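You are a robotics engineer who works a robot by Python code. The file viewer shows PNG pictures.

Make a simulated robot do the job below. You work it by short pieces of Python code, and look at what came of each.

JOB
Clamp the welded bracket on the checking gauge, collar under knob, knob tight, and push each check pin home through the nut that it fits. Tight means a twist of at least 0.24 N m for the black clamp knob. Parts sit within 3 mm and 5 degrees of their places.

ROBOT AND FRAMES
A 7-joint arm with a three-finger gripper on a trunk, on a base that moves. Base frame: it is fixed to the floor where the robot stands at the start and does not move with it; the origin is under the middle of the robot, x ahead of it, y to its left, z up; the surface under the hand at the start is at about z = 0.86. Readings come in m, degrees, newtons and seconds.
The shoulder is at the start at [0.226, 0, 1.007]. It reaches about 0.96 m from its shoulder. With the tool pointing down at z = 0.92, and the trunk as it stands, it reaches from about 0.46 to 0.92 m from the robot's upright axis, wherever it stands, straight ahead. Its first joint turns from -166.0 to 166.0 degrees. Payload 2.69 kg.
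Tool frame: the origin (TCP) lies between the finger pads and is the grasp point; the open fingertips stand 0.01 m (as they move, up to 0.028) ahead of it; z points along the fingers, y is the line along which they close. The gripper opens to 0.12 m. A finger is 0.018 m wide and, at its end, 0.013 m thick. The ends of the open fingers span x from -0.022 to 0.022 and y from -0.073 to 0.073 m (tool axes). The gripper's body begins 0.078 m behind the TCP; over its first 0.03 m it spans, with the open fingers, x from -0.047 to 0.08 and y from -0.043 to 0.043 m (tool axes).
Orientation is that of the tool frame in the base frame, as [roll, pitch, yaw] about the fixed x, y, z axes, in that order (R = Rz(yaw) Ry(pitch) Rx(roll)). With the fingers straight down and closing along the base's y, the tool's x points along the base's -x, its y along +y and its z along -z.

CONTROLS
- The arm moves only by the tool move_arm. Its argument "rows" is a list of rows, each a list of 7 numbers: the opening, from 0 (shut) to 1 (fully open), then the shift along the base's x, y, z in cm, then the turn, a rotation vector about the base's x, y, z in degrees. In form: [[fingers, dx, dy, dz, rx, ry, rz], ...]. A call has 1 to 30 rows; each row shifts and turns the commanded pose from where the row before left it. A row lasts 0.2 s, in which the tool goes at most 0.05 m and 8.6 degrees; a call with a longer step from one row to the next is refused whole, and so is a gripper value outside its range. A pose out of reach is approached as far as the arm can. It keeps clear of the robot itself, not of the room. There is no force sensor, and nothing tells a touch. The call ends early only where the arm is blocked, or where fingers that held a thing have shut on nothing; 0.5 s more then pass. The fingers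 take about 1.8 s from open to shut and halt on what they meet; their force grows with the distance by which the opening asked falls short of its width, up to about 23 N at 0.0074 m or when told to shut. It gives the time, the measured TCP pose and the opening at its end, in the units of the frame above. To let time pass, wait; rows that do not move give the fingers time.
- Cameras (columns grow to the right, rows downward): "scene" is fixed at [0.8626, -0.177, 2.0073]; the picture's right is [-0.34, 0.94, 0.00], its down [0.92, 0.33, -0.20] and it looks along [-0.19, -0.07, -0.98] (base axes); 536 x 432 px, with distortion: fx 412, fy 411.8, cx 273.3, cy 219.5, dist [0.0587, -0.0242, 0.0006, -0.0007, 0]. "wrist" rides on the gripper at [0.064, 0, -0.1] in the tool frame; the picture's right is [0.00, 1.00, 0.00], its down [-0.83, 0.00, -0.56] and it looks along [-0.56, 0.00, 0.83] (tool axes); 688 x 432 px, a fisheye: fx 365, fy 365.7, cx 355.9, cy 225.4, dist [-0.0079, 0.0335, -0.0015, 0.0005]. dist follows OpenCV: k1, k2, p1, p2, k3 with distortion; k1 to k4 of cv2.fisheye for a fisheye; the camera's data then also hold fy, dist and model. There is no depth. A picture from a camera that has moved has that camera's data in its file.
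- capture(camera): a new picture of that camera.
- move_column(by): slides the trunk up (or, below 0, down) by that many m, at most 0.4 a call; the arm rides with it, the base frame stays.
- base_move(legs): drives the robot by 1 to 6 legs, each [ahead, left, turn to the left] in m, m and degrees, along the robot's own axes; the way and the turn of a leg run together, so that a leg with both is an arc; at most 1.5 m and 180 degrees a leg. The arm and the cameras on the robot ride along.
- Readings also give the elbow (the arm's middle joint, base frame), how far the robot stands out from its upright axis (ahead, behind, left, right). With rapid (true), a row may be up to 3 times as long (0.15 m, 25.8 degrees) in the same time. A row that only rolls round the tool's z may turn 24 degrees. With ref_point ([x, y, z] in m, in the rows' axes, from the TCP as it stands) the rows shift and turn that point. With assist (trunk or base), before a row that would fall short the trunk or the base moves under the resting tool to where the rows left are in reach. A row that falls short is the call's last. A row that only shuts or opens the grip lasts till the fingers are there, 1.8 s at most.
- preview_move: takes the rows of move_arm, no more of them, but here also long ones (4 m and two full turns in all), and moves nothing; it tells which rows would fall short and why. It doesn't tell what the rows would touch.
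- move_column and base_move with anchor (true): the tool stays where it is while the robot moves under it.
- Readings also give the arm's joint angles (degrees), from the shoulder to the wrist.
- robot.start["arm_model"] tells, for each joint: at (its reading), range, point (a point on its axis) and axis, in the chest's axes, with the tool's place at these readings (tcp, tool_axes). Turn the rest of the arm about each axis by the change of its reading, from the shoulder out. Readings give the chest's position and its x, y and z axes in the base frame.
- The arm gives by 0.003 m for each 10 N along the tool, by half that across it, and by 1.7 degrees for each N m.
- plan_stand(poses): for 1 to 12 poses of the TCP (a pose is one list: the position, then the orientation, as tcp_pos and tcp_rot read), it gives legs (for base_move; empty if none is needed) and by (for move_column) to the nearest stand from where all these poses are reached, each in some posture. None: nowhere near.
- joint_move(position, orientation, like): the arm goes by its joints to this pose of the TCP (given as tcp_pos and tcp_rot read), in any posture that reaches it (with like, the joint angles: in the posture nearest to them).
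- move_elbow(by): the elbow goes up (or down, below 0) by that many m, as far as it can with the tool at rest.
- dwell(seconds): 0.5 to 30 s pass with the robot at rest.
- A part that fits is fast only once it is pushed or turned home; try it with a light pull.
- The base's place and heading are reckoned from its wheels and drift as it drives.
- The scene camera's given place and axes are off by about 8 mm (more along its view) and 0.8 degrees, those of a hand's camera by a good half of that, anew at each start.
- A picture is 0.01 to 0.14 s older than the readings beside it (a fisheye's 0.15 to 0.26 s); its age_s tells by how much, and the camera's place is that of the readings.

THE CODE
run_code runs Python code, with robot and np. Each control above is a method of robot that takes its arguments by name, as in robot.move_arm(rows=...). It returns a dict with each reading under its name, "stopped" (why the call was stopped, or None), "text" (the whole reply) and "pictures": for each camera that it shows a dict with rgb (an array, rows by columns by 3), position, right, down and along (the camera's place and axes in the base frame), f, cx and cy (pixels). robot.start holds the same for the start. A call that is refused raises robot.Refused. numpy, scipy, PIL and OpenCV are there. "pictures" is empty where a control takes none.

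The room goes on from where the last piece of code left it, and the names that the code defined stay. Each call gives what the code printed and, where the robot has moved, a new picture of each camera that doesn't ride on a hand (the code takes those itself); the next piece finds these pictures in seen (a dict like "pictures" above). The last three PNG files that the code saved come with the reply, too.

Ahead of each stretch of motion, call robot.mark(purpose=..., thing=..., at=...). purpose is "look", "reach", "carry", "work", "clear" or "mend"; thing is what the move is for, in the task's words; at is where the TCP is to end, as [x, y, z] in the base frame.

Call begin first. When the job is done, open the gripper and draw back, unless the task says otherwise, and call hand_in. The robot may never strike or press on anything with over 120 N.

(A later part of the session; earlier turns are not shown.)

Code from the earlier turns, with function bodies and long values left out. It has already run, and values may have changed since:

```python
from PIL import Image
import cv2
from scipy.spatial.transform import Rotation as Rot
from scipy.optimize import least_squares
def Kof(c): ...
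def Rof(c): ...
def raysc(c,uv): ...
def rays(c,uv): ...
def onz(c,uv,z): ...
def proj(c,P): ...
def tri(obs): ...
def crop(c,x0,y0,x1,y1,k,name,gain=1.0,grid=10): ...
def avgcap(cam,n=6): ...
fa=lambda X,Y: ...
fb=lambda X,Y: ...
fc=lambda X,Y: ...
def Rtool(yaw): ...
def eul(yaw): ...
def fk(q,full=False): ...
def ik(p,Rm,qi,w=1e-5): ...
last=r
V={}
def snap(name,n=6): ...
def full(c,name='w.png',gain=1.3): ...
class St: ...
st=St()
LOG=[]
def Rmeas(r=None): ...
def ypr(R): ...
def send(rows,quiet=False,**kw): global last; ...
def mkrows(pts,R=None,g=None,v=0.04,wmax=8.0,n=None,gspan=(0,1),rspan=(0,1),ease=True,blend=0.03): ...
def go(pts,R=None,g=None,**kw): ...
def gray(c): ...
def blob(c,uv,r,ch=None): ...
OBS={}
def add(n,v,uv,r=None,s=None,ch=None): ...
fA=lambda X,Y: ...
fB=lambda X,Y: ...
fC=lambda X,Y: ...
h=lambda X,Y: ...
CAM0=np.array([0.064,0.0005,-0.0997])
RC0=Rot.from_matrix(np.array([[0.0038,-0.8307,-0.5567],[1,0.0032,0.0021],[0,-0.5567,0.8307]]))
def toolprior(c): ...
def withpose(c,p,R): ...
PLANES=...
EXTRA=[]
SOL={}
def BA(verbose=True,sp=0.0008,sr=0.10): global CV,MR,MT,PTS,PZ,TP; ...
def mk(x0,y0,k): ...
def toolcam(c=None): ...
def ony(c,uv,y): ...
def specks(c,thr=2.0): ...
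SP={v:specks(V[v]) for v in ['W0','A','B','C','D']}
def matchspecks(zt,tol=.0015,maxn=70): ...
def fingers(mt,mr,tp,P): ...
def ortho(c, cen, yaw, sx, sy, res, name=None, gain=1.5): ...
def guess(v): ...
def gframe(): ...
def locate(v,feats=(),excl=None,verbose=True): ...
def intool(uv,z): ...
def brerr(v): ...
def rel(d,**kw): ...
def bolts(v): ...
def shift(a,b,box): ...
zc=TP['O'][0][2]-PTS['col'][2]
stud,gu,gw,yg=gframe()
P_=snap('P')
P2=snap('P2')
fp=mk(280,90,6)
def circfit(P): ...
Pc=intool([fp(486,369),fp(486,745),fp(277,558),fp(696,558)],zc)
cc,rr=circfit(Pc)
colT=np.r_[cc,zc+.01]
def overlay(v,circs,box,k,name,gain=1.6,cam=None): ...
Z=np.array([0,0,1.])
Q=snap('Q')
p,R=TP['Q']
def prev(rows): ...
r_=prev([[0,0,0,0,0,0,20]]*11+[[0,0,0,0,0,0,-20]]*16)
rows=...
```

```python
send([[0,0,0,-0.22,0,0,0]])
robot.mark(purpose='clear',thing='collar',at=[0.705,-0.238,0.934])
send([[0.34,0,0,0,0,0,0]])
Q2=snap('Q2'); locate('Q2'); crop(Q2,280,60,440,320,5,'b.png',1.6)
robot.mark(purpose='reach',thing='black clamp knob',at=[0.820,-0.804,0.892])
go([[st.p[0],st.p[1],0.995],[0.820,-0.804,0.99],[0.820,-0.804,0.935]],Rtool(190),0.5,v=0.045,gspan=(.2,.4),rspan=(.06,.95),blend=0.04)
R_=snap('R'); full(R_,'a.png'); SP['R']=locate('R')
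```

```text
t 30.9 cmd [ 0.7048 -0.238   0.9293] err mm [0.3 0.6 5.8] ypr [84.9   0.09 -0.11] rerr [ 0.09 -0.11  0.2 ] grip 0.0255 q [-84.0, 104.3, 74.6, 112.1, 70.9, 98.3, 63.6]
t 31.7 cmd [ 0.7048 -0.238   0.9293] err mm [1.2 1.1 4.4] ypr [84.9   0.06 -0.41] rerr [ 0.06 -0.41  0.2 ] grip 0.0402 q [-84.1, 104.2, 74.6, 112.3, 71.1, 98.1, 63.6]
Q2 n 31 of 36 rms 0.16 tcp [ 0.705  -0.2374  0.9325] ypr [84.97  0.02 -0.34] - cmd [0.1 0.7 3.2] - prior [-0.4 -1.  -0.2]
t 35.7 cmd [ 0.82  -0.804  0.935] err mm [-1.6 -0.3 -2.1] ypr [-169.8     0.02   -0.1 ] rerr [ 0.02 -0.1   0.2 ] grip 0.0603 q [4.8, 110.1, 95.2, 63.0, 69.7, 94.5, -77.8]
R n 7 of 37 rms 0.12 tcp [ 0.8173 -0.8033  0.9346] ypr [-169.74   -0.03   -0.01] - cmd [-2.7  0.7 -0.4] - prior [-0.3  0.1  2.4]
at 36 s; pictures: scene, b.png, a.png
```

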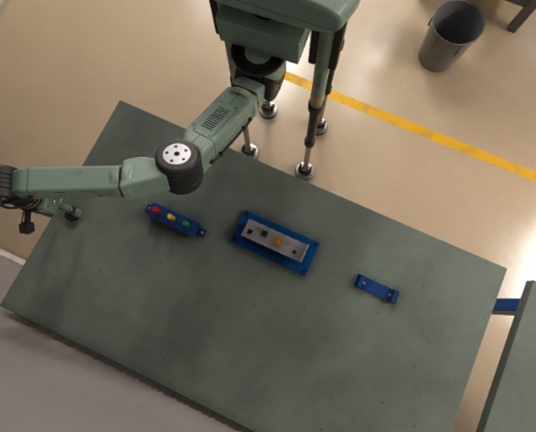

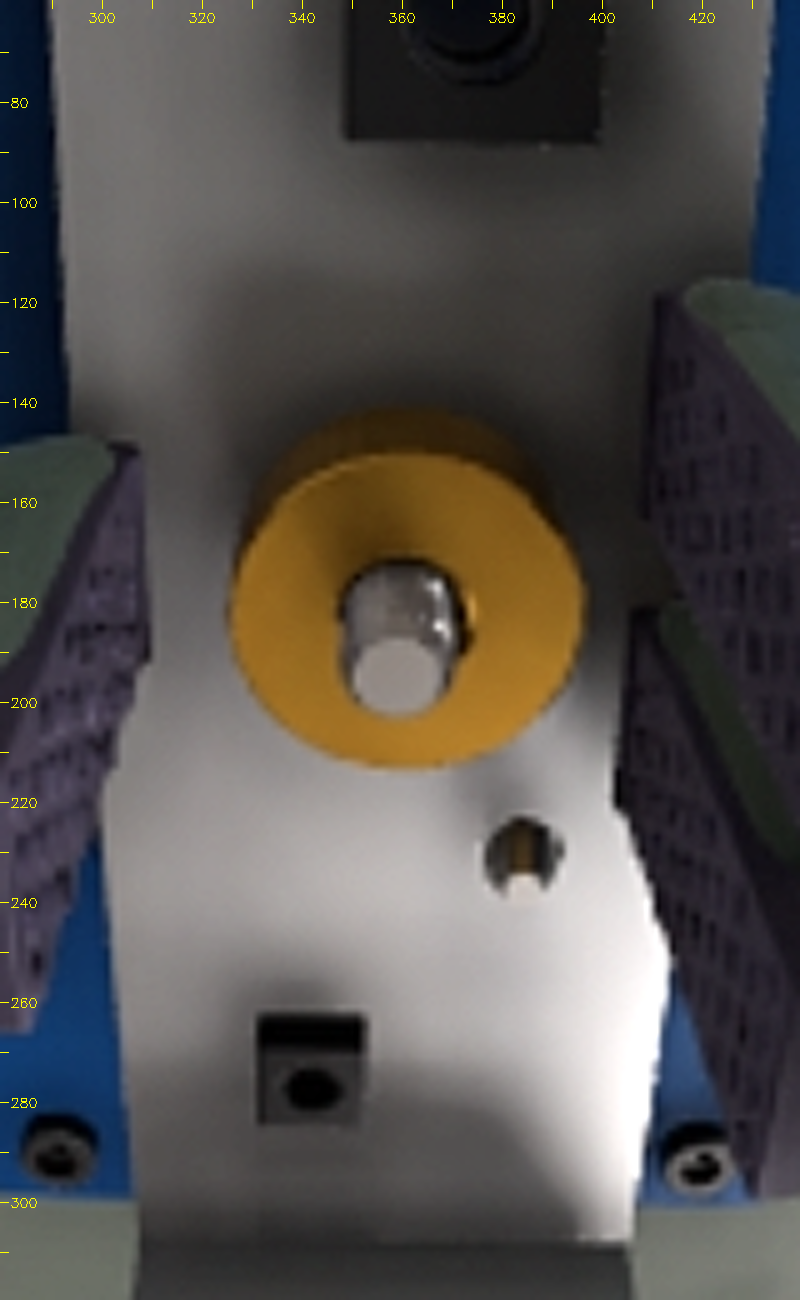

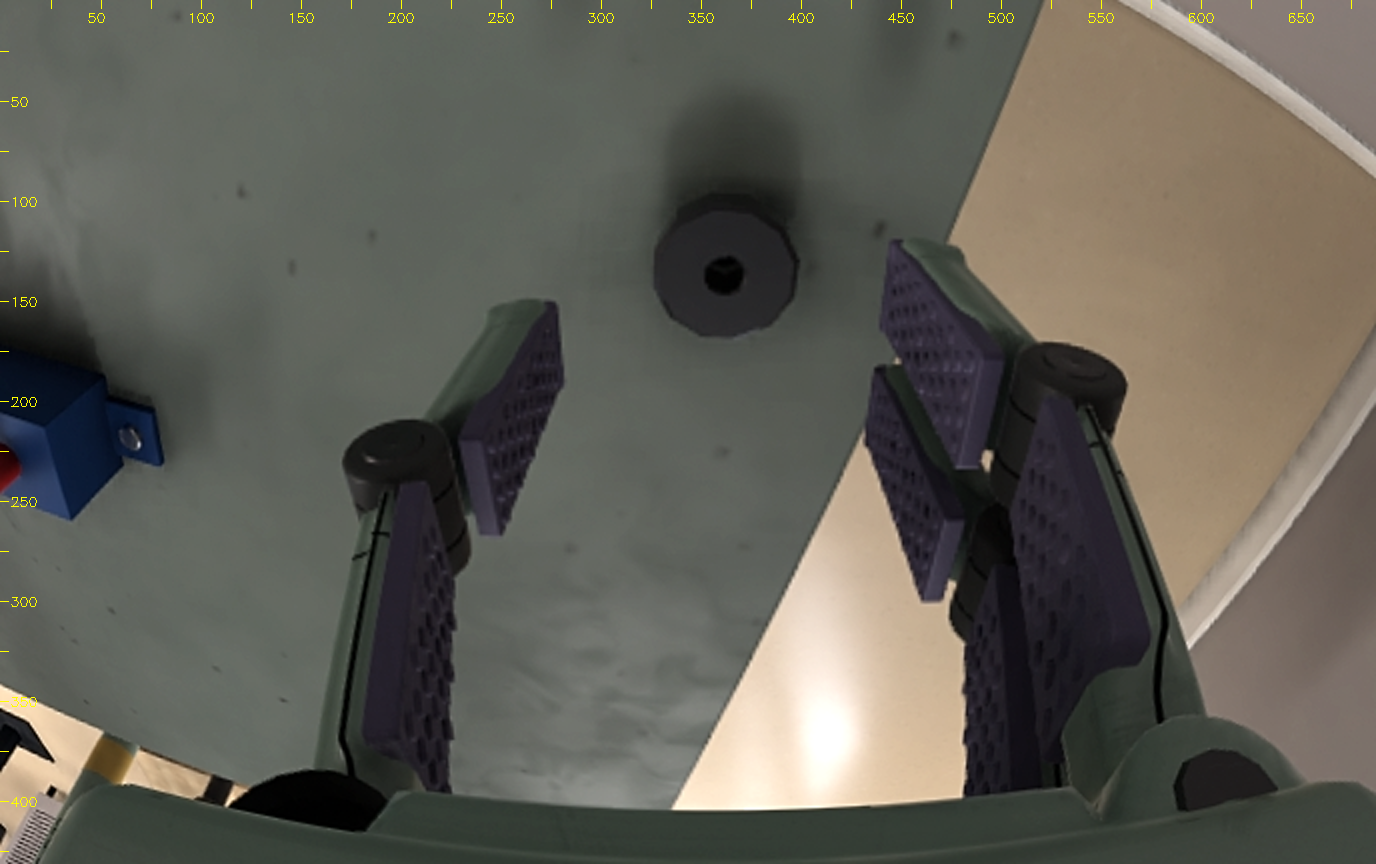

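```python
crop(R_,315,85,410,180,11,'a.png',2.5)
SP.pop('P',None); SP['P2']=specks(P2,1.7)
matchspecks(PZ['table'],maxn=25); add('kn','A',mk(50,65,6)(96,957)); add('kn','R',(361.5,137),14); add('kn','S0',mk(50,150,9)(185,581),None,.3); BA(True); print(PTS['kn'])
Image.fromarray(np.hstack([ortho(CV[v],PTS['kn'],84.8,(-25,35),(-35,25),.08,gain=2.5) for v in 'AR'])).save('b.png')
p,R=TP['R']; print(R.inv().apply(PTS['kn']-p)*1000)
```

```text
77 {'W0': 31, 'A': 35, 'B': 30, 'C': 28, 'D': 18, 'E': 10, 'G': 28, 'I': 27, 'K': 25, 'M': 21, 'R': 16, 'P2': 30}
chi2 165.6069096366687 dof 540 mount mm [ 60.0593  -2.2378 -99.1669] +- [0.3807 0.17   1.145 ] rot [-0.0799  0.0096 -0.5633] +- [0.0385 0.0416 0.0691] base [ 0.0007 -0.0001  0.0003]
{'gauge': np.float64(0.9), 'br': np.float64(0.881), 'bolt': np.float64(0.8714), 'table': np.float64(0.8581)} [0.0012 0.0012 0.0012 0.0012]
A 48 rms 0.15 d [ 0.9  2.  -0.9] [ 0.04 -0.07  0.07] ('tcp-', array([-0.3, -2.4,  0.5]), 'cam-', array([-1.5, -1.7,  1.2]))
B 40 rms 0.13 d [ 0.5 -1.  -1.5] [ 0.04  0.15 -0.31] ('tcp-', array([-0.8, -0.2,  1.5]), 'cam-', array([-0.2,  2.1,  1.4]))
C 39 rms 0.13 d [-0.2 -0.8 -0.5] [ 0.05 -0.07 -0.04] ('tcp-', array([0.2, 1.1, 1.3]), 'cam-', array([ 0.1,  0.6, -0.3]))
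D 25 rms 0.1 d [-0.9 -0.8 -0. ] [-0.03  0.    0.03] ('tcp-', array([1.1, 0.8, 0.7]), 'cam-', array([ 0.7,  0.9, -0.6]))
E 13 rms 0.11 d [ 1.   1.2 -0.2] [-0.02 -0.03  0.02] ('tcp-', array([-1.6, -2.5, -0.1]), 'cam-', array([-0.5,  0.2,  0.4]))
G 28 rms 0.09 d [-1.1 -0.3 -1.4] [-0.05  0.04  0.1 ] ('tcp-', array([1.7, 0.5, 1.8]), 'cam-', array([0.5, 0.2, 1. ]))
I 27 rms 0.12 d [0.4 0.2 0.1] [-0.06 -0.    0.08] ('tcp-', array([-0.8,  0.1, -0. ]), 'cam-', array([ 0.1, -0.5, -0.3]))
K 25 rms 0.16 d [-0.4 -0.7 -0.6] [0.01 0.   0.05] ('tcp-', array([0.7, 1.1, 1. ]), 'cam-', array([0.1, 0.2, 0.3]))
M 22 rms 0.08 d [-0.1 -0.7 -0.2] [ 0.07  0.01 -0.02] ('tcp-', array([0.5, 1.1, 1.1]), 'cam-', array([-0.4,  0.2, -0.7]))
P2 30 rms 0.14 d [-0.1  0.8  2.7] [-0.04 -0.01 -0.  ] ('tcp-', array([-0.7, -0.9, -2.8]), 'cam-', array([ 0.9, -0.8, -2.7]))
R 17 rms 0.09 d [-0.1  0.1  1.3] [0.11 0.09 0.04] ('tcp-', array([ 1. , -1. , -0.6]), 'cam-', array([-0.7,  0.8, -2.1]))
S0 12 rms 0.11 d [-1.3 -6.2 -8.7] [-0.5  -0.1  -0.27] 
W0 43 rms 0.17 d [ 0.  -0.   1.1] [ 0.06 -0.01  0.  ] 
[ 0.8208 -0.804   0.8766]
[ 3.2721  1.3755 56.8528]
at 36 s; pictures: a.png, b.png
```

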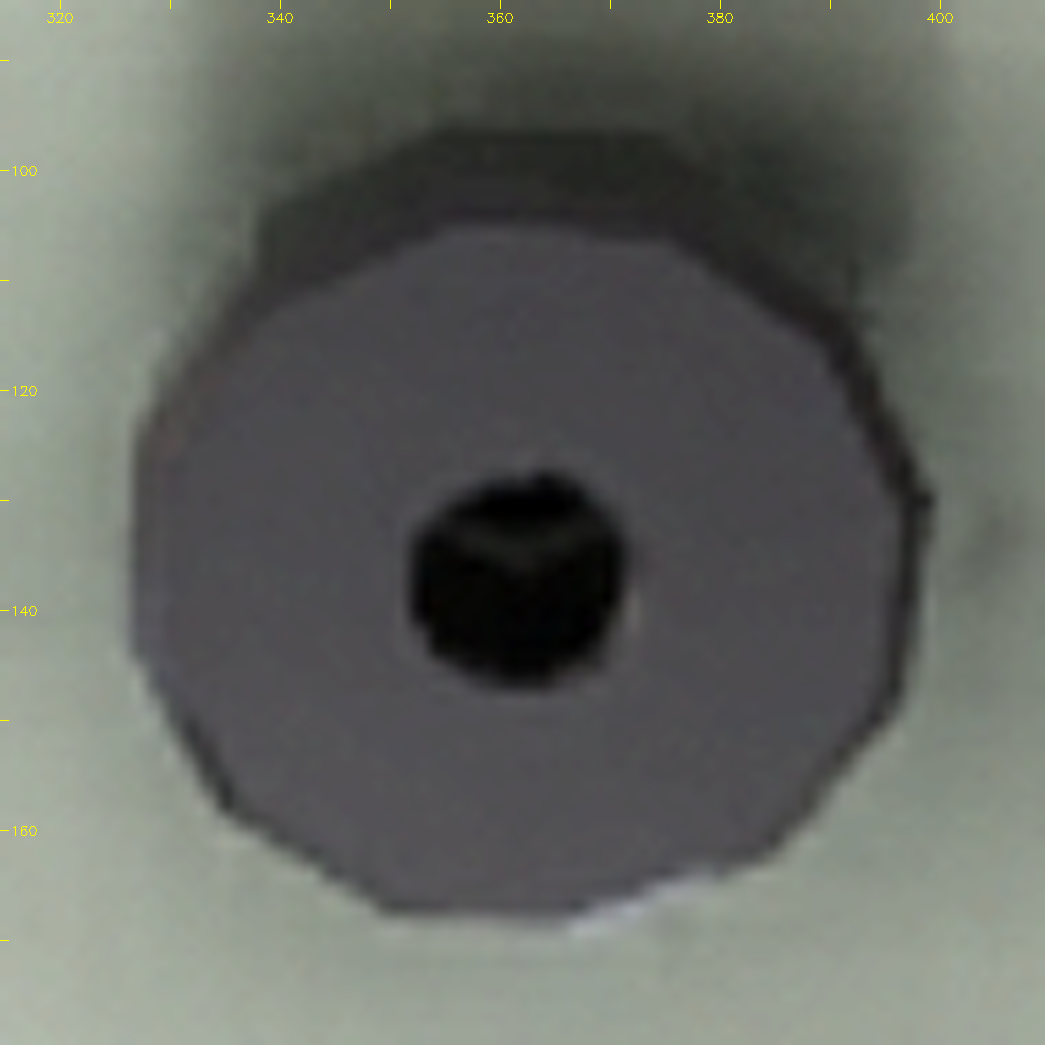

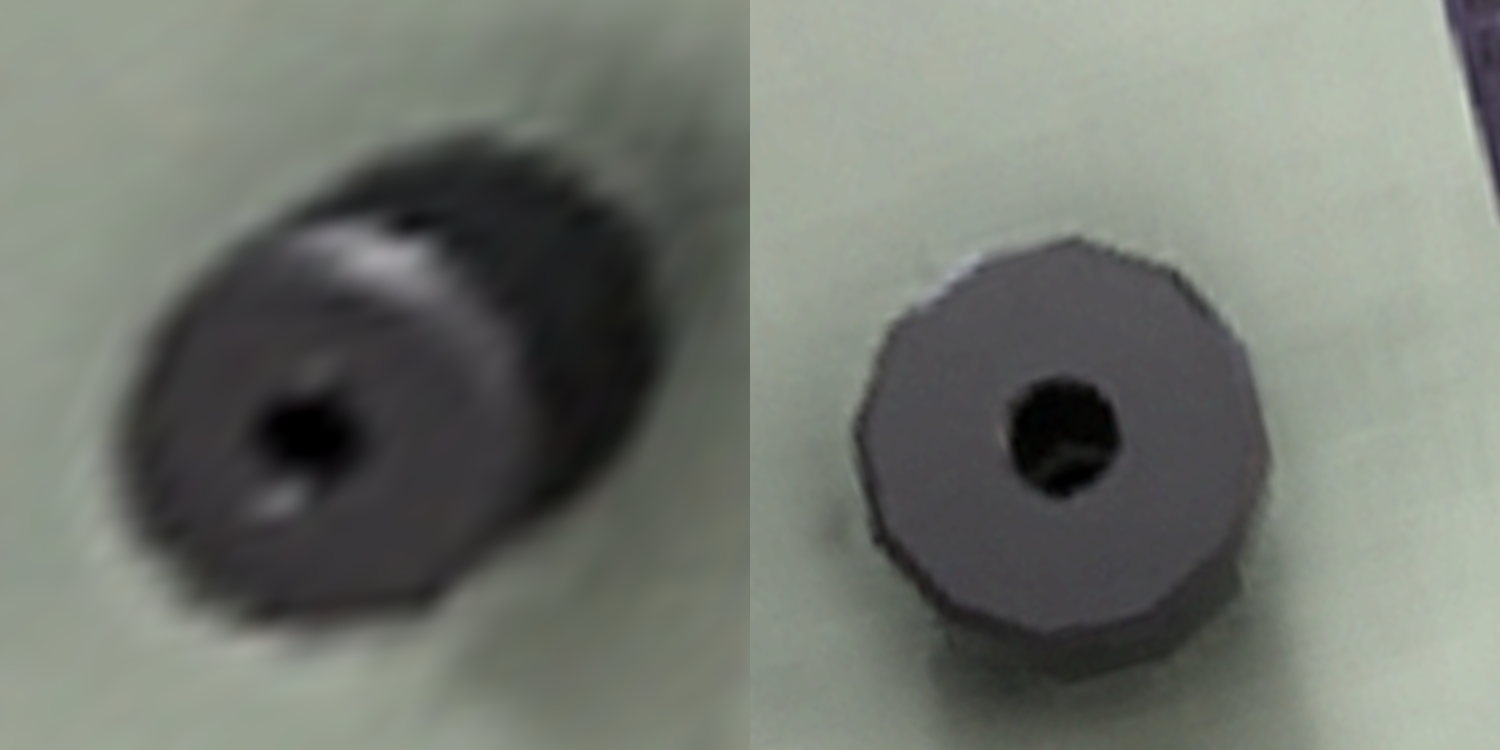

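```python
fk_=mk(315,85,11)
Pk=onz(CV['R'],[fk_(*x) for x in [(935,497),(900,712),(775,862),(590,928),(385,916),(228,822),(130,650),(135,435)]],PTS['kn'][2]-.0005)
kc,kr=circfit(Pk); ang=np.degrees(np.arctan2(Pk[:,1]-kc[1],Pk[:,0]-kc[0])); print(kc,kr,ang%30)
flat=np.degrees(np.angle(np.exp(1j*np.radians((ang+15)*12)).mean()))/12
p,R=TP['R']; ynow=ypr(R)[0]; dy=(flat-ynow+15)%30-15; print(flat,ynow,dy)
d=np.r_[kc,PZ['table']+.0315]-p+R.apply([0.0007,0,0]); print(d)
go([st.p+[d[0],d[1],d[2]*.4],st.p+d],Rot.from_euler('z',dy,degrees=True)*st.R,0.40,v=0.02)
T_=snap('T'); locate('T'); p,R=TP['T']; print(R.inv().apply(np.r_[kc,PTS['kn'][2]]-p)*1000); crop(T_,250,100,470,280,6,'a.png',2)
```

```text
[ 0.8214 -0.8043] 0.01695256470405732 [21.9817 18.9158 19.6381 20.7296 20.5471 23.5448 23.5587 21.1198]
6.247674602905104 -169.72060410922393 -4.031721287870965
[ 0.0047 -0.0009 -0.0439]
t 36.9 cmd [ 0.8247 -0.8049  0.8911] err mm [-2.8  1.   0.9] ypr [-174.1    -0.02    0.2 ] rerr [-0.02  0.2  -0.07] grip 0.0496 q [4.2, 106.9, 96.7, 64.7, 71.8, 91.3, -74.0]
T n 13 of 23 rms 0.21 tcp [ 0.8226 -0.8046  0.8903] ypr [-173.62   -0.02    0.1 ] - cmd [-2.1  0.3 -0.9] - prior [ 0.6 -1.4 -1. ]
[-1.1605 -0.4367 13.6445]
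at 37 s; pictures: scene, a.png
```

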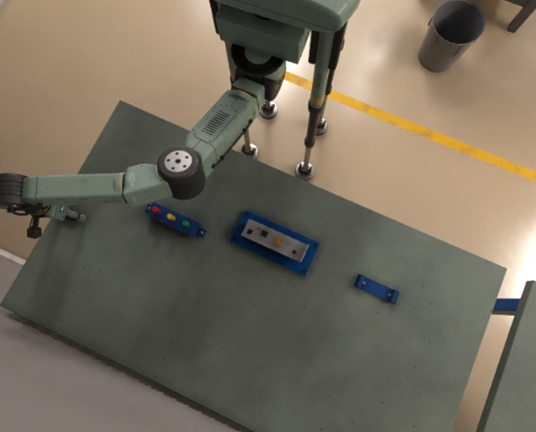

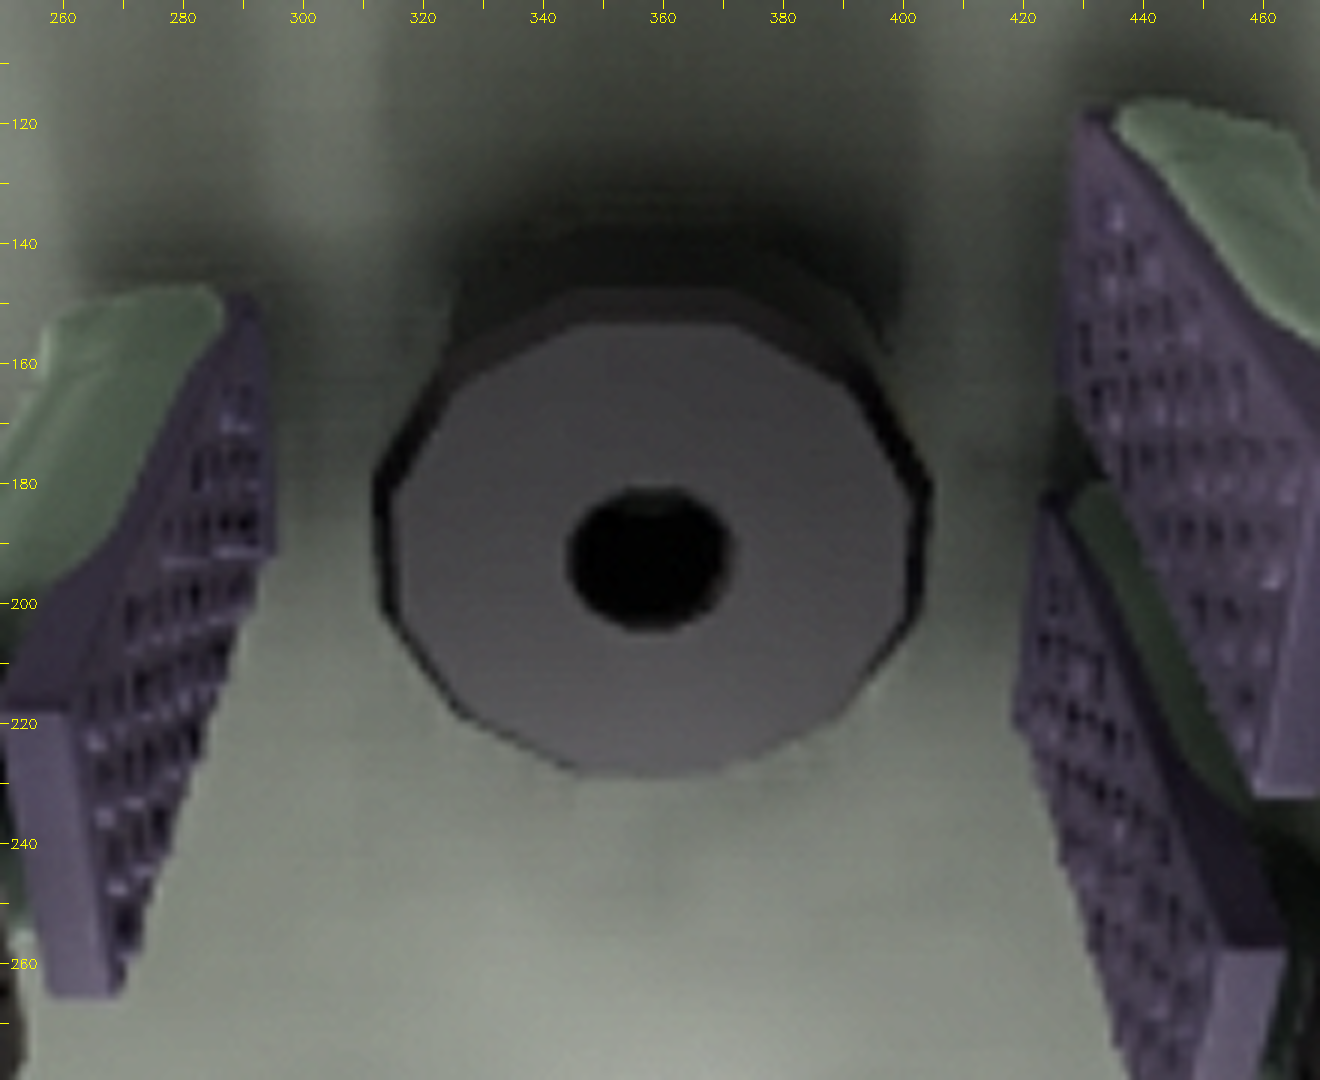

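```python
send([[0,0,0,0,0,0,0]])
U=snap('U'); locate('U'); zkb=TP['U'][0][2]-PZ['table']; print('knob bottom in tool',zkb)
assert 0.029<last['grip_width']<0.036
stud,gu,gw,yg=gframe()
rows=mkrows([[st.p[0],st.p[1],0.995],[stud[0],stud[1],0.995],[stud[0],stud[1],0.960]],Rtool(305),v=0.045,blend=0.04,rspan=(.04,.97))
pv=prev(rows)['text'];print(len(rows),pv)
assert pv.startswith('every')
robot.mark(purpose='carry',thing='black clamp knob',at=[float(stud[0]),float(stud[1]),0.95])
send(rows)
X_=snap('X'); SP['X']=locate('X'); full(X_,'b.png'); crop(X_,280,90,440,290,6,'a.png',2); print(last['text'])
```

```text
t 37.9 cmd [ 0.8247 -0.8049  0.8911] err mm [-2.9  1.   0.9] ypr [-174.1    -0.02    0.2 ] rerr [-0.02  0.2  -0.07] grip 0.0327 q [4.2, 106.9, 96.7, 64.7, 71.8, 91.3, -74.0]
U n 14 of 23 rms 0.18 tcp [ 0.8225 -0.8037  0.8898] ypr [-174.04   -0.06    0.13] - cmd [-2.2  1.2 -1.3] - prior [ 0.5 -0.4 -1.5]
knob bottom in tool 0.03167608474595218
18 every row is in reach
t 41.9 cmd [ 0.7052 -0.2368  0.96  ] err mm [ 0.3  2.3 -0.1] ypr [-54.9    0.16   0.12] rerr [0.16 0.11 0.1 ] grip 0.0327 q [-84.9, 110.2, 74.9, 109.7, 65.9, 96.7, -153.9]
X n 23 of 45 rms 0.21 tcp [ 0.7059 -0.2363  0.9629] ypr [-55.07   0.02  -0.1 ] - cmd [0.7 0.5 2.9] - prior [ 0.9 -1.3  3. ]
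time: 41.9
tcp_pos: [0.7055, -0.2345, 0.9599]
tcp_rot: [180.0, -0.2, 125.1]
grip_width: 0.0327
joint angles: [-84.9, 110.2, 74.9, 109.7, 65.9, 96.7, -153.9]
elbow: [0.3786, -0.0899, 1.1397]
joints allow a turn about the tool's z of: [330.0, -10.0]
trunk travel left (down, up): [-0.584, 0.029]
robot x, y, heading: [0.0868, -0.4221, -0.0]
stands out: [0.666, 0.306, 0.405, 0.306]
chest position: [0.2164, -0.4215, 1.0063]
chest axes: [[1.0, 0.001, -0.0001], [-0.001, 1.0, 0.0], [0.0001, 0.0, 1.0]]
at 42 s; pictures: scene, b.png, a.png
```

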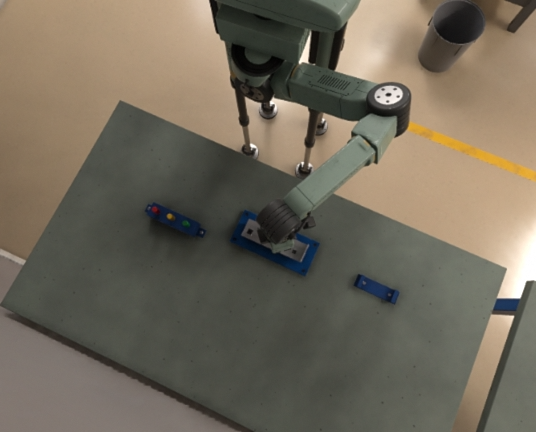

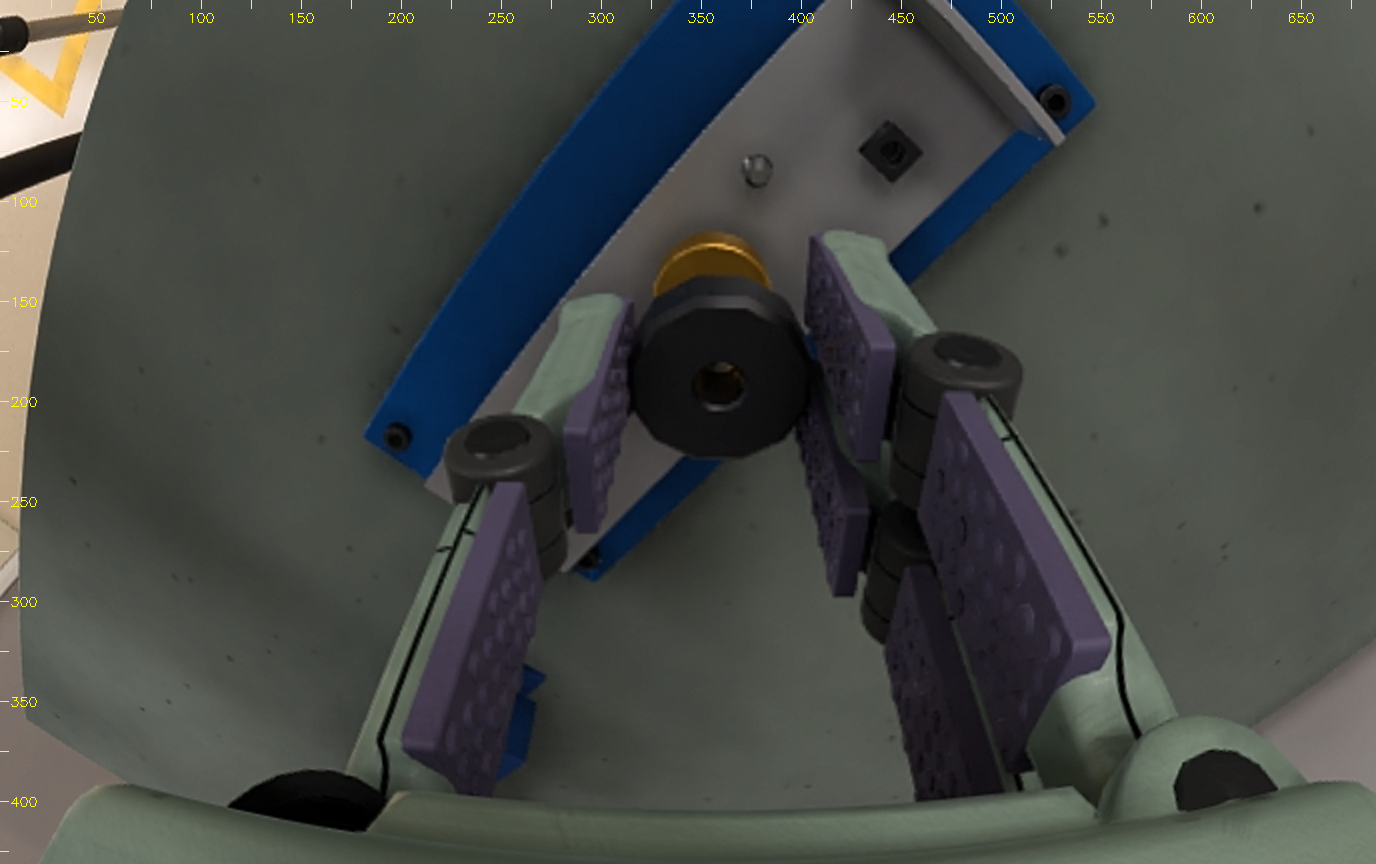

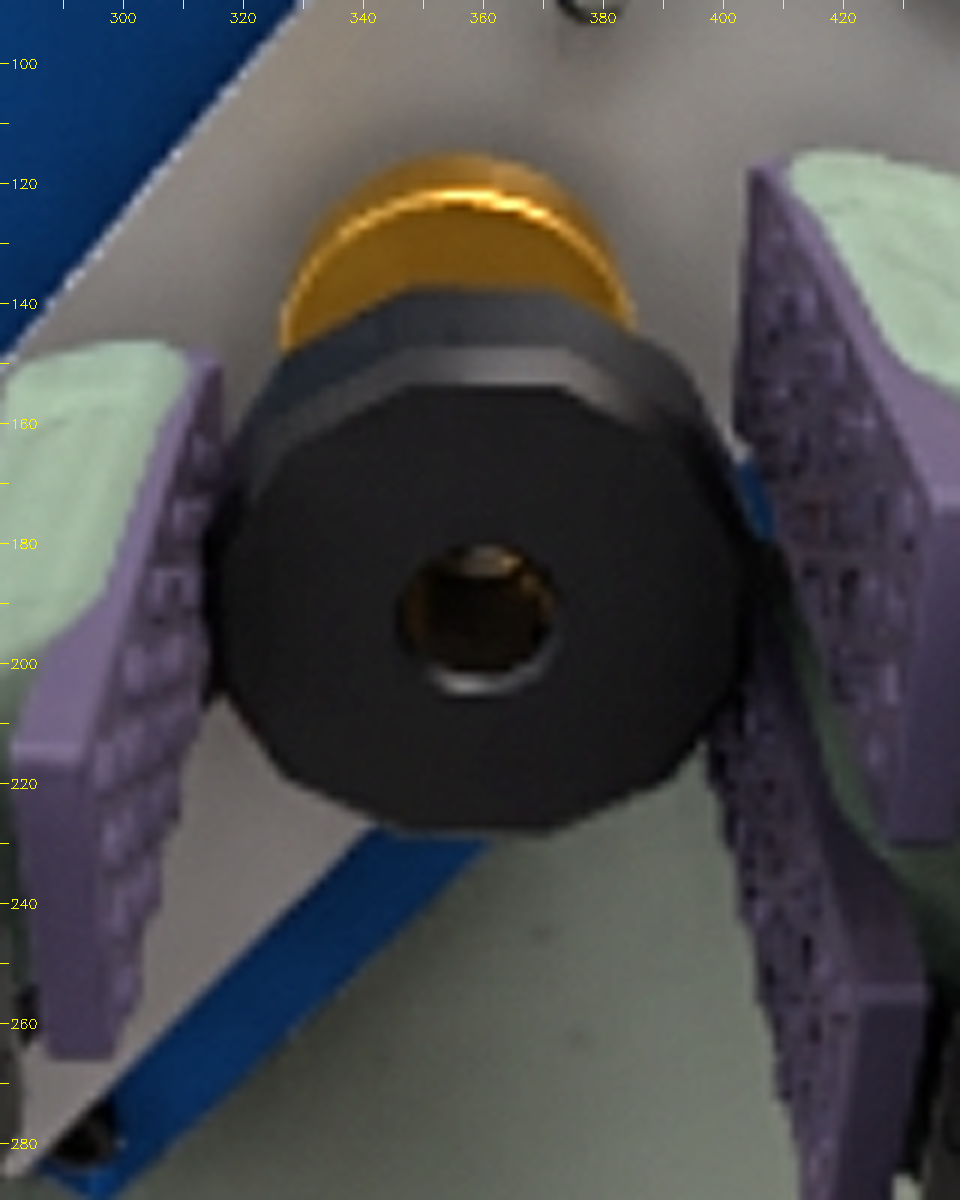

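```python
last=robot.dwell(seconds=0.5); print(last['tcp_pos'],last['time'])
X2=snap('X2'); print(shift(X_,X2,(420,50,470,100))); SP.pop('X')
CV['X2']=CV['X']
ft=[(PTS[n],blob(X2,proj(CV['X'],PTS[n])[0],r_,2)) for n,r_ in (('br2',11),('bl1',9.5))]
SP['X2']=locate('X2',ft)
Pk=intool([fp(*x) for x in [(407,384),(560,386),(408,831),(553,832),(288,775),(669,778)]],zkb-.018); print(Pk*1000)
ft_=mk(250,100,6)
Pk=intool([ft_(*x) for x in [(575,324),(731,324),(851,388),(910,490),(904,606),(843,710),(462,710),(399,606),(392,490),(455,388)]],zkb-.018); print(circfit(Pk))
print(intool([blob(T_,(357.8,192.3),19)],zkb-.0175)*1000,intool([blob(U,(359,192.3),19)],zkb-.0175)*1000)
knT=np.r_[intool([blob(U,(359,192.3),19)],zkb-.0177)[0][:2],zkb]
p,R=TP['X2']; print('knob bottom - stud',(p+R.apply(knT)-stud)*1000)
overlay('X2',[(stud+.013*Z,.013,(255,0,0)),(PTS['gs']+.0072*Z,.0026,(255,0,0)),(p+R.apply(knT)+.018*Z,.0045,(0,255,0)),(p+R.apply(knT)+.001*Z,.0165,(0,255,0)),(stud+.0272*gu-.011*gw+.003*Z,.0032,(255,0,0))],(300,50,470,240),6,'a.png',1.8)
```

```text
[0.7054, -0.2348, 0.9604] 42.4
(array([2.52, 2.13], dtype=float32), 0.991)
X2 n 30 of 43 rms 0.26 tcp [ 0.7057 -0.2363  0.9591] ypr [-54.96   0.23   0.05] - cmd [ 0.5  0.5 -0.9] - prior [ 0.8 -1.  -1.3]
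[[ 13.143   -4.2655  13.6761]
 [ 13.1475   4.2267  13.6761]
 [-16.774   -4.1449  13.6761]
 [-16.735    4.8995  13.6761]
 [-12.7188 -11.5218  13.6761]
 [-12.6359  11.9015  13.6761]]
(array([-0.0017, -0.0004]), np.float64(0.015607267303231476))
[[-1.9222 -0.5617 14.1761]] [[-2.0678  0.0025 14.1761]]
knob bottom - stud [ 1.5713 -0.9711 27.3499]
at 42 s; pictures: scene, a.png
```

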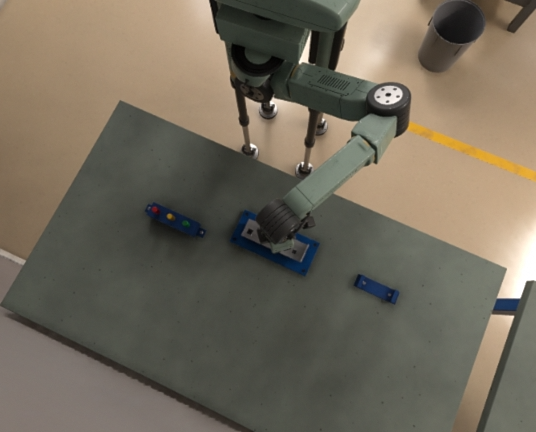

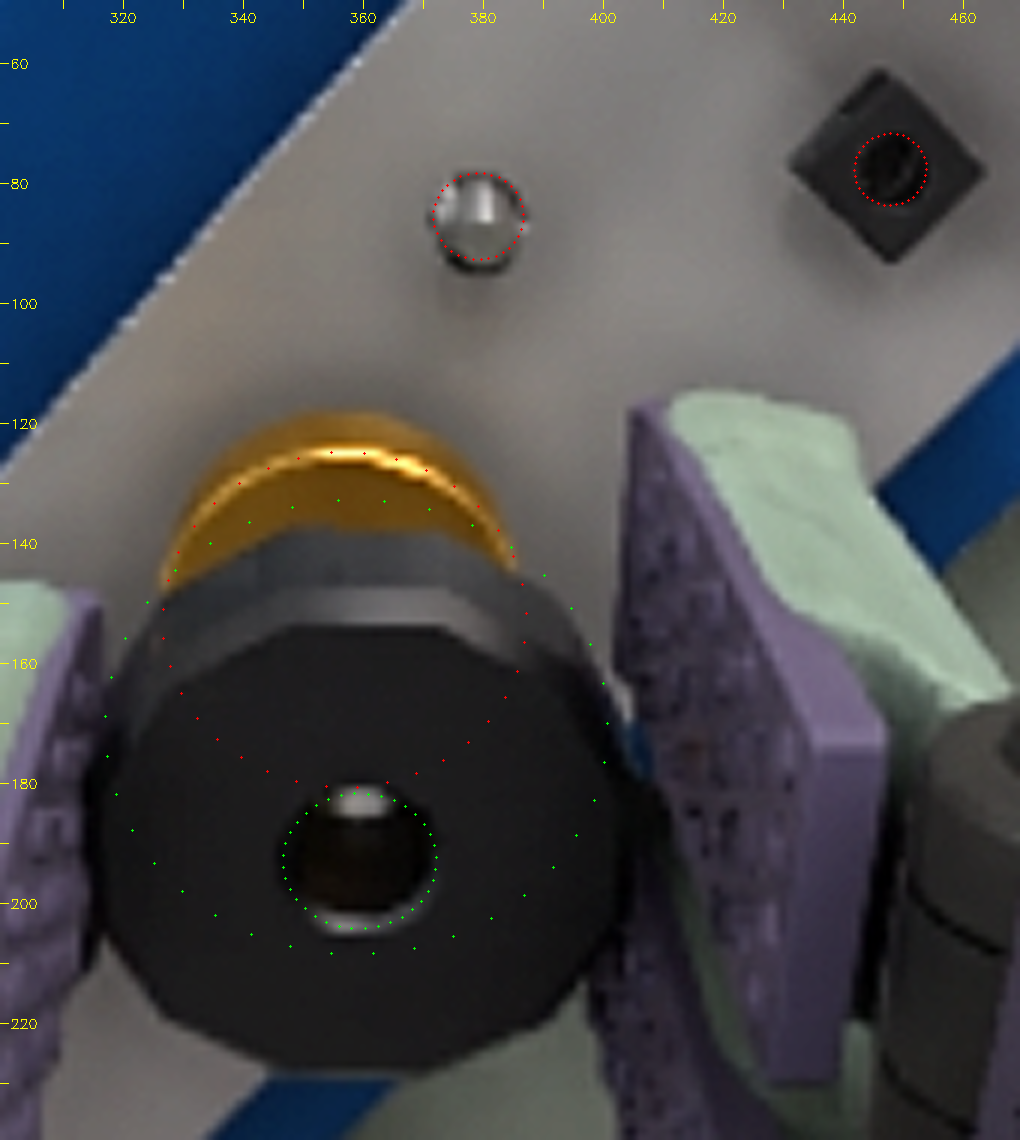

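```python
import inspect
LAG={'B':2.5,'C':2.5,'D':2.5,'E':1.5,'G':2,'M':2.5,'R':3,'P2':4,'A':1.5}
def BA(verbose=True,sp=0.0008,sr=0.10):
    global CV,PTS,MT,MR,TP,PZ
    views=sorted({v for n,v in OBS}); names=sorted({n for n,v in OBS})
    inpl={n:k for k,l in PLANES.items() for n in l}
    names=[n for n in names if sum((n,v) in OBS for v in views)>=2 or n in inpl]
    pl=[k for k in PLANES if PLANES[k]]
    pri={v:(toolprior(V[v])[:2] if v[0]!='S' else (np.array(V[v]['position']),Rot.from_matrix(Rof(V[v])))) for v in views}
    P0=[]
    for n in names:
        if n in SOL: P0.append(SOL[n])
        else:
            o=[(CV.get(v,V[v]),OBS[(n,v)][0]) for v in views if (n,v) in OBS]
            P0.append(onz(*o[0],PZ[inpl[n]])[0] if inpl.get(n) in PZ else tri(o)[0])
    P0=np.array(P0); ni={n:i for i,n in enumerate(names)}
    z0=[np.mean([P0[ni[n]][2] for n in PLANES[k] if n in ni]) for k in pl]
    ov={v:([ni[n] for n in names if (n,v) in OBS],np.array([OBS[(n,v)][0] for n in names if (n,v) in OBS]),np.array([OBS[(n,v)][1] for n in names if (n,v) in OBS])) for v in views}
    nv=len(views); o1=9+6*nv; o2=o1+len(pl)
    x0=np.r_[SOL.get('_m',np.zeros(9)),np.concatenate([SOL.get('_v'+v,np.zeros(6)) for v in views]),z0,P0.ravel()]
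    def cams(x):
        mt=CAM0+x[:3]; mr=Rot.from_rotvec(x[3:6])*RC0; out={};tp={}
        for i,v in enumerate(views):
            d=x[9+6*i:15+6*i]; p=pri[v][0]+d[:3]; R=Rot.from_rotvec(d[3:])*pri[v][1]
            if v=='W0':
                Rz=Rot.from_rotvec([0,0,x[8]]); p=Rz.apply(p)+[x[6],x[7],0]; R=Rz*R
            tp[v]=(p,R)
            out[v]=withpose(V[v],p,R) if v[0]=='S' else withpose(V[v],p+R.apply(mt),R*mr)
        return out,mt,mr,tp
    def f(x):
        cs,mt,mr,tp=cams(x); P=x[o2:].reshape(-1,3)
        res=[x[:3]/.004,x[3:6]/np.radians(.5),x[6:8]/.01,[x[8]/.02]]
        for i,v in enumerate(views):
            d=x[9+6*i:15+6*i]/LAG.get(v,1)
            res+=[d[:3]/(.012 if v[0]=='S' else sp),d[3:]/np.radians(.9 if v[0]=='S' else sr)]
            idx,uv,sg=ov[v]; e=((proj(cs[v],P[idx])-uv)/sg[:,None]).ravel()
            res.append(np.sign(e)*np.sqrt(8*(np.sqrt(1+e*e/4)-1)))
        for j,k in enumerate(pl): res.append((P[[ni[n] for n in PLANES[k] if n in ni],2]-x[o1+j])/.0002)
        for e in EXTRA: res.append(e(mt,mr,tp,None))
        return np.concatenate(res)
    r=least_squares(f,x0,x_scale=1e-3,method='lm',max_nfev=8*len(x0),ftol=1e-4)
    cv,MT,MR,tp=cams(r.x); CV.update(cv);TP.update(tp); PTS=dict(zip(names,r.x[o2:].reshape(-1,3))); PZ=dict(zip(pl,r.x[o1:o2]))
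    SOL.update(PTS); SOL['_m']=r.x[:9]
    for i,v in enumerate(views): SOL['_v'+v]=r.x[9+6*i:15+6*i]
    sd=np.sqrt(np.diag(np.linalg.pinv(r.jac.T@r.jac)))
    print('chi2',2*r.cost,'dof',len(r.fun)-len(x0),'mount mm',MT*1000,'+-',sd[:3]*1000,'rot',np.degrees(r.x[3:6]),'+-',np.degrees(sd[3:6])); print({k:round(float(v),4) for k,v in PZ.items()})
    if verbose:
        for v in views:
            idx,uv,sg=ov[v]; e=proj(CV[v],r.x[o2:].reshape(-1,3)[idx])-uv
            print(v,len(idx),'rms',np.sqrt((e**2).mean()).round(2),'d',(SOL['_v'+v][:3]*1000).round(1),np.degrees(SOL['_v'+v][3:]).round(2))
for v in ('F','O','Q2','U'): SP[v]=locate(v,verbose=False)
for n,(P,uv) in zip(('br2','bl1'),ft): OBS[(n,'X2')]=(uv,.5)
matchspecks(PZ['table'],maxn=22); BA()
stud,gu,gw,yg=gframe(); print(stud,np.linalg.norm(PTS['c1']-PTS['c2']),np.linalg.norm(PTS['h1']-PTS['h2']))
zkb=TP['U'][0][2]-PZ['table']; zkt=TP['U'][0][2]-PTS['kn'][2]; print(zkb,zkt)
knT=np.r_[intool([blob(U,(359,192.3),19)],0.0135)[0][:2],zkb]; print(knT)
p,R=TP['X2']; print('knob bottom - stud',(p+R.apply(knT)-stud)*1000)
```

```text
89 {'W0': 32, 'A': 35, 'B': 30, 'C': 27, 'D': 18, 'E': 13, 'G': 27, 'I': 26, 'K': 24, 'M': 25, 'R': 21, 'P2': 29, 'X2': 24, 'F': 14, 'O': 17, 'Q2': 25, 'U': 14}
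chi2 156.36081887757328 dof 724 mount mm [ 59.8005  -2.2706 -99.199 ] +- [0.3432 0.1688 1.145 ] rot [-0.0886  0.0128 -0.5784] +- [0.0381 0.0434 0.07  ]
{'gauge': 0.9007, 'br': 0.8816, 'bolt': 0.8721, 'table': 0.8588}
A 48 rms 0.16 d [ 0.4  2.7 -0.4] [-0.01 -0.06  0.01]
B 40 rms 0.13 d [ 0.1 -0.7 -1.1] [ 0.03  0.14 -0.36]
C 38 rms 0.14 d [-0.5 -0.8 -0.2] [ 0.07 -0.11 -0.07]
D 25 rms 0.11 d [-1.1 -1.1  0.4] [-0.04 -0.    0.01]
E 16 rms 0.09 d [0.9 0.8 0.3] [-0.04 -0.04 -0.  ]
F 14 rms 0.12 d [ 0.3  0.3 -0.1] [ 0.01 -0.05 -0.02]
G 27 rms 0.08 d [-1.3 -0.3 -1.1] [-0.06  0.01  0.07]
I 26 rms 0.12 d [0.1 0.3 0.5] [-0.06 -0.02  0.05]
K 24 rms 0.16 d [-0.6 -0.6 -0.2] [ 0.01 -0.02  0.03]
M 26 rms 0.12 d [-0.6 -0.7  0.5] [ 0.12  0.03 -0.01]
O 17 rms 0.13 d [0.2 0.7 0.2] [ 0.06 -0.02 -0.03]
P2 29 rms 0.14 d [-0.4  1.   3.1] [-0.06 -0.02 -0.03]
Q2 25 rms 0.08 d [-0.5 -1.1 -0.3] [-0.    0.04  0.  ]
R 22 rms 0.09 d [-0.4  0.3  2.2] [0.14 0.06 0.  ]
S0 12 rms 0.11 d [-2.  -4.3 -9.1] [-0.59 -0.11 -0.28]
U 14 rms 0.1 d [ 0.3 -0.2 -0.7] [-0.03 -0.02 -0.01]
W0 44 rms 0.17 d [0.  0.  1.3] [ 0.04 -0.01 -0.  ]
X2 26 rms 0.16 d [ 0.4 -0.5 -0.8] [ 0.06 -0.03  0.05]
[ 0.705  -0.2366  0.9007] 0.050028907073938346 0.09026355127734827
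0.03179318164587941 0.013340896623337262
[-0.002  -0.      0.0318]
knob bottom - stud [ 1.4328 -0.8062 27.0362]
at 42 s; pictures: none, as the robot has not moved
```

```python
knT[0]=-0.0019
def rel(d,R=None,g=None,tail=1,**kw):
    rows=mkrows([st.p+np.array(d)/1000],R,g,**kw); return send(rows+[[rows[-1][0],0,0,0,0,0,0]]*tail)
def kstate(v,show=True):
    c=snap(v,4); locate(v); p,R=TP[v]; e=(p+R.apply(knT)-stud)*1000
    print('knob bottom - stud',e.round(2))
    if show: crop(c,270,60,450,280,5,'a.png',2)
    return e
rel([-1.35,0.75,-4.5],n=2)
e=kstate('Y1')
```

```text
t 43.1 cmd [ 0.7039 -0.2361  0.9555] err mm [1.8 1.6 0.2] ypr [-55.     0.16   0.11] rerr [ 0.16  0.11 -0.  ] grip 0.0327 q [-85.2, 110.0, 75.1, 110.2, 66.1, 96.5, -153.8]
Y1 n 31 of 43 rms 0.16 tcp [ 0.704  -0.236   0.9573] ypr [-55.03   0.23   0.09] - cmd [0.1 0.1 1.8] - prior [-0.1 -1.9  1.6]
knob bottom - stud [ 0.07 -0.84 24.76]
at 43 s; pictures: scene, a.png
```

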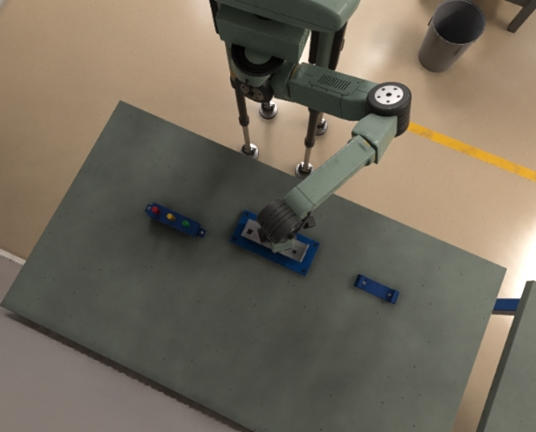

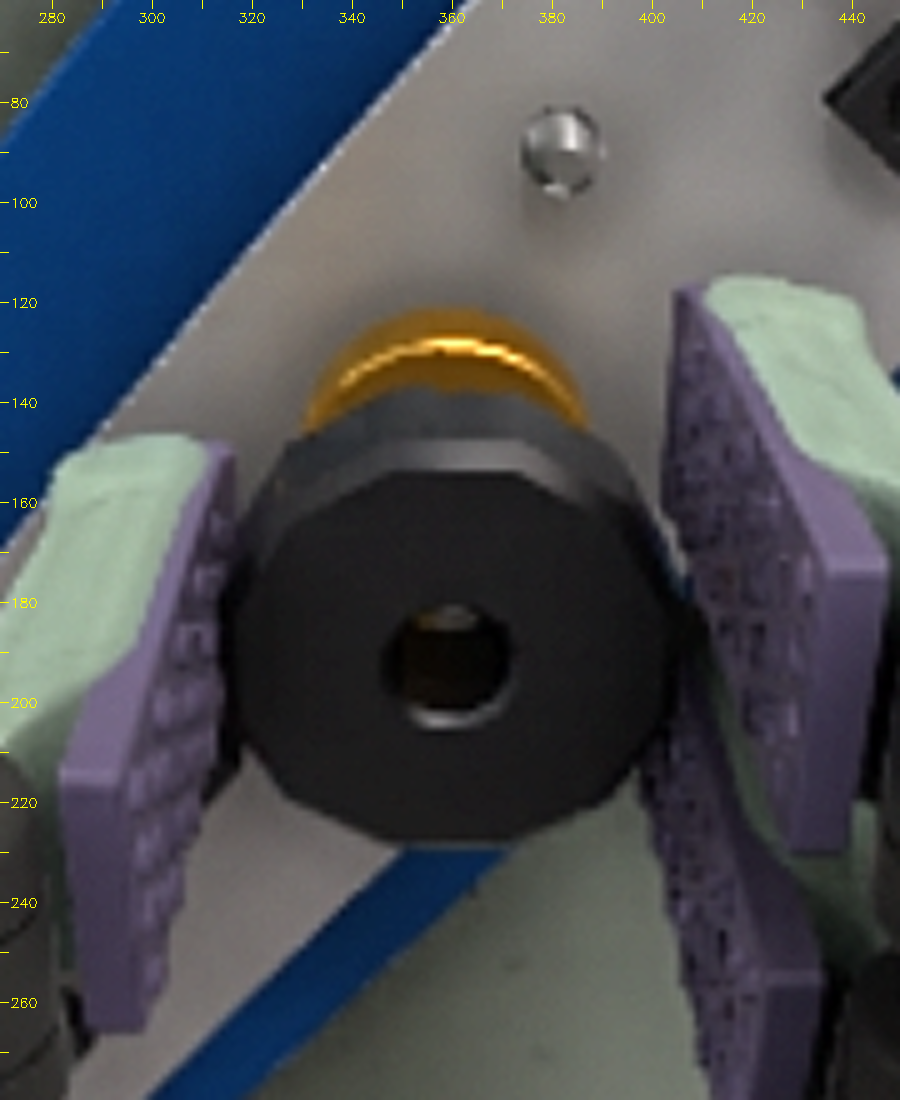

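```python
send([[0,0,0.08,-0.2,0,0,0],[0,0,0,-0.3,0,0,0],[0,0,0,-0.25,0,0,0],[0,0,0,0,0,0,0]])
e=kstate('Y2'); print(shift(V['Y1'],V['Y2'],(335,140,385,215)))
```

```text
t 44.0 cmd [ 0.7039 -0.2353  0.948 ] err mm [ 0.5 -0.4  4.8] ypr [-55.1   -0.02  -0.14] rerr [-0.02 -0.14 -0.1 ] grip 0.0327 q [-85.3, 109.6, 75.4, 110.5, 66.5, 96.0, -153.9]
Y2 n 33 of 42 rms 0.15 tcp [ 0.704  -0.2353  0.9522] ypr [-55.04   0.1   -0.09] - cmd [ 0.1 -0.   4.2] - prior [ 0.4 -0.7 -0.2]
knob bottom - stud [ 0.11 -0.26 19.7 ]
(array([0.2 , 0.88], dtype=float32), 0.964)
at 44 s; pictures: scene, a.png
```

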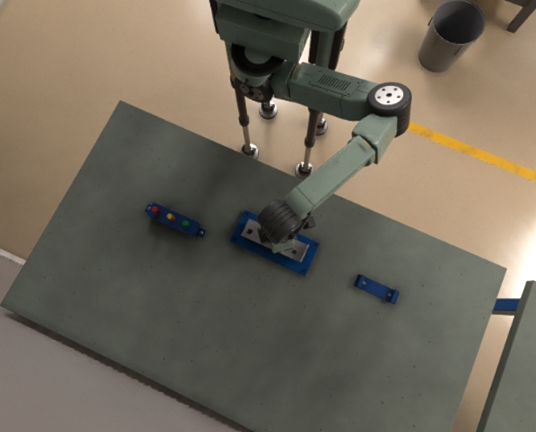

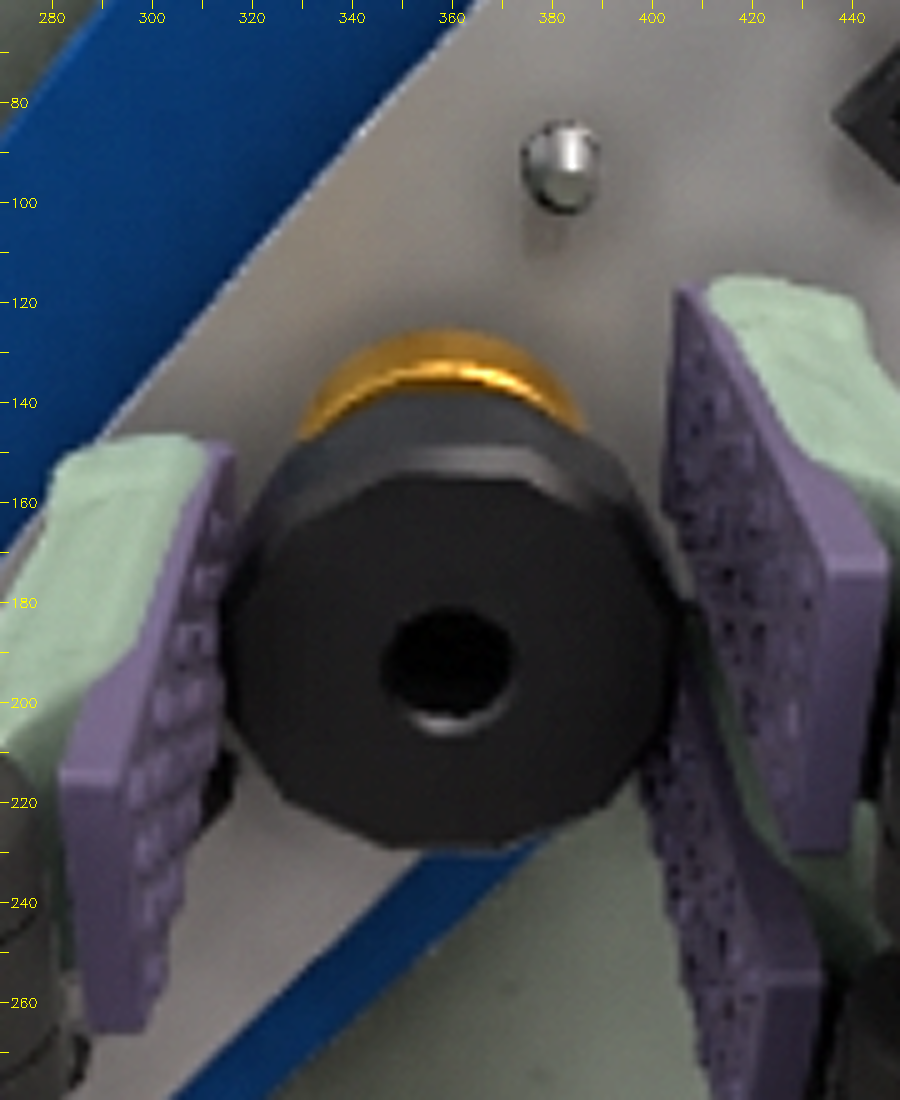

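```python
def turnrows(deg,step=15,dz=0,g=None,off=None,dxy=(0,0)):
    off=knT if off is None else off; g=st.g if g is None else g
    n=int(np.ceil(abs(deg)/step)); w=np.ones(n)
    if n>=3: w=np.r_[.5,np.ones(n-1),.5]
    w/=w.sum(); R=st.R; rows=[]
    for f in w:
        R2=Rot.from_euler('z',deg*f,degrees=True)*R; d=(R.apply(off)-R2.apply(off))*100
        rows.append([g,d[0]+dxy[0]*f/10,d[1]+dxy[1]*f/10,dz*f/10,0,0,deg*f]); R=R2
    return rows
robot.mark(purpose='work',thing='black clamp knob',at=[float(stud[0]),float(stud[1]),0.946])
try:
    send(turnrows(-150,15,dz=-0.5)+[[0]*7])
    e=kstate('Y3'); print(shift(V['Y1'],V['Y3'],(335,170,385,215))); full(V['Y3'],'b.png')
except robot.Refused as ex: print(ex)
```

```text
t 46.6 cmd [ 0.7067 -0.2376  0.9475] err mm [0.5 0.4 4.2] ypr [155.    -0.12  -0.5 ] rerr [-0.12 -0.5   0.  ] grip 0.0327 q [-83.2, 103.6, 71.7, 110.6, 70.6, 101.2, -6.5]
Y3 n 2 of 52 rms 0.94 tcp [ 0.7049 -0.2353  0.9518] ypr [155.07  -0.14  -0.55] - cmd [-1.8  2.3  4.3] - prior [-2.3  1.1  0.1]
knob bottom - stud [-1.5   1.96 19.31]
(array([-0.75,  2.75], dtype=float32), 0.495)
at 47 s; pictures: scene, a.png, b.png
```

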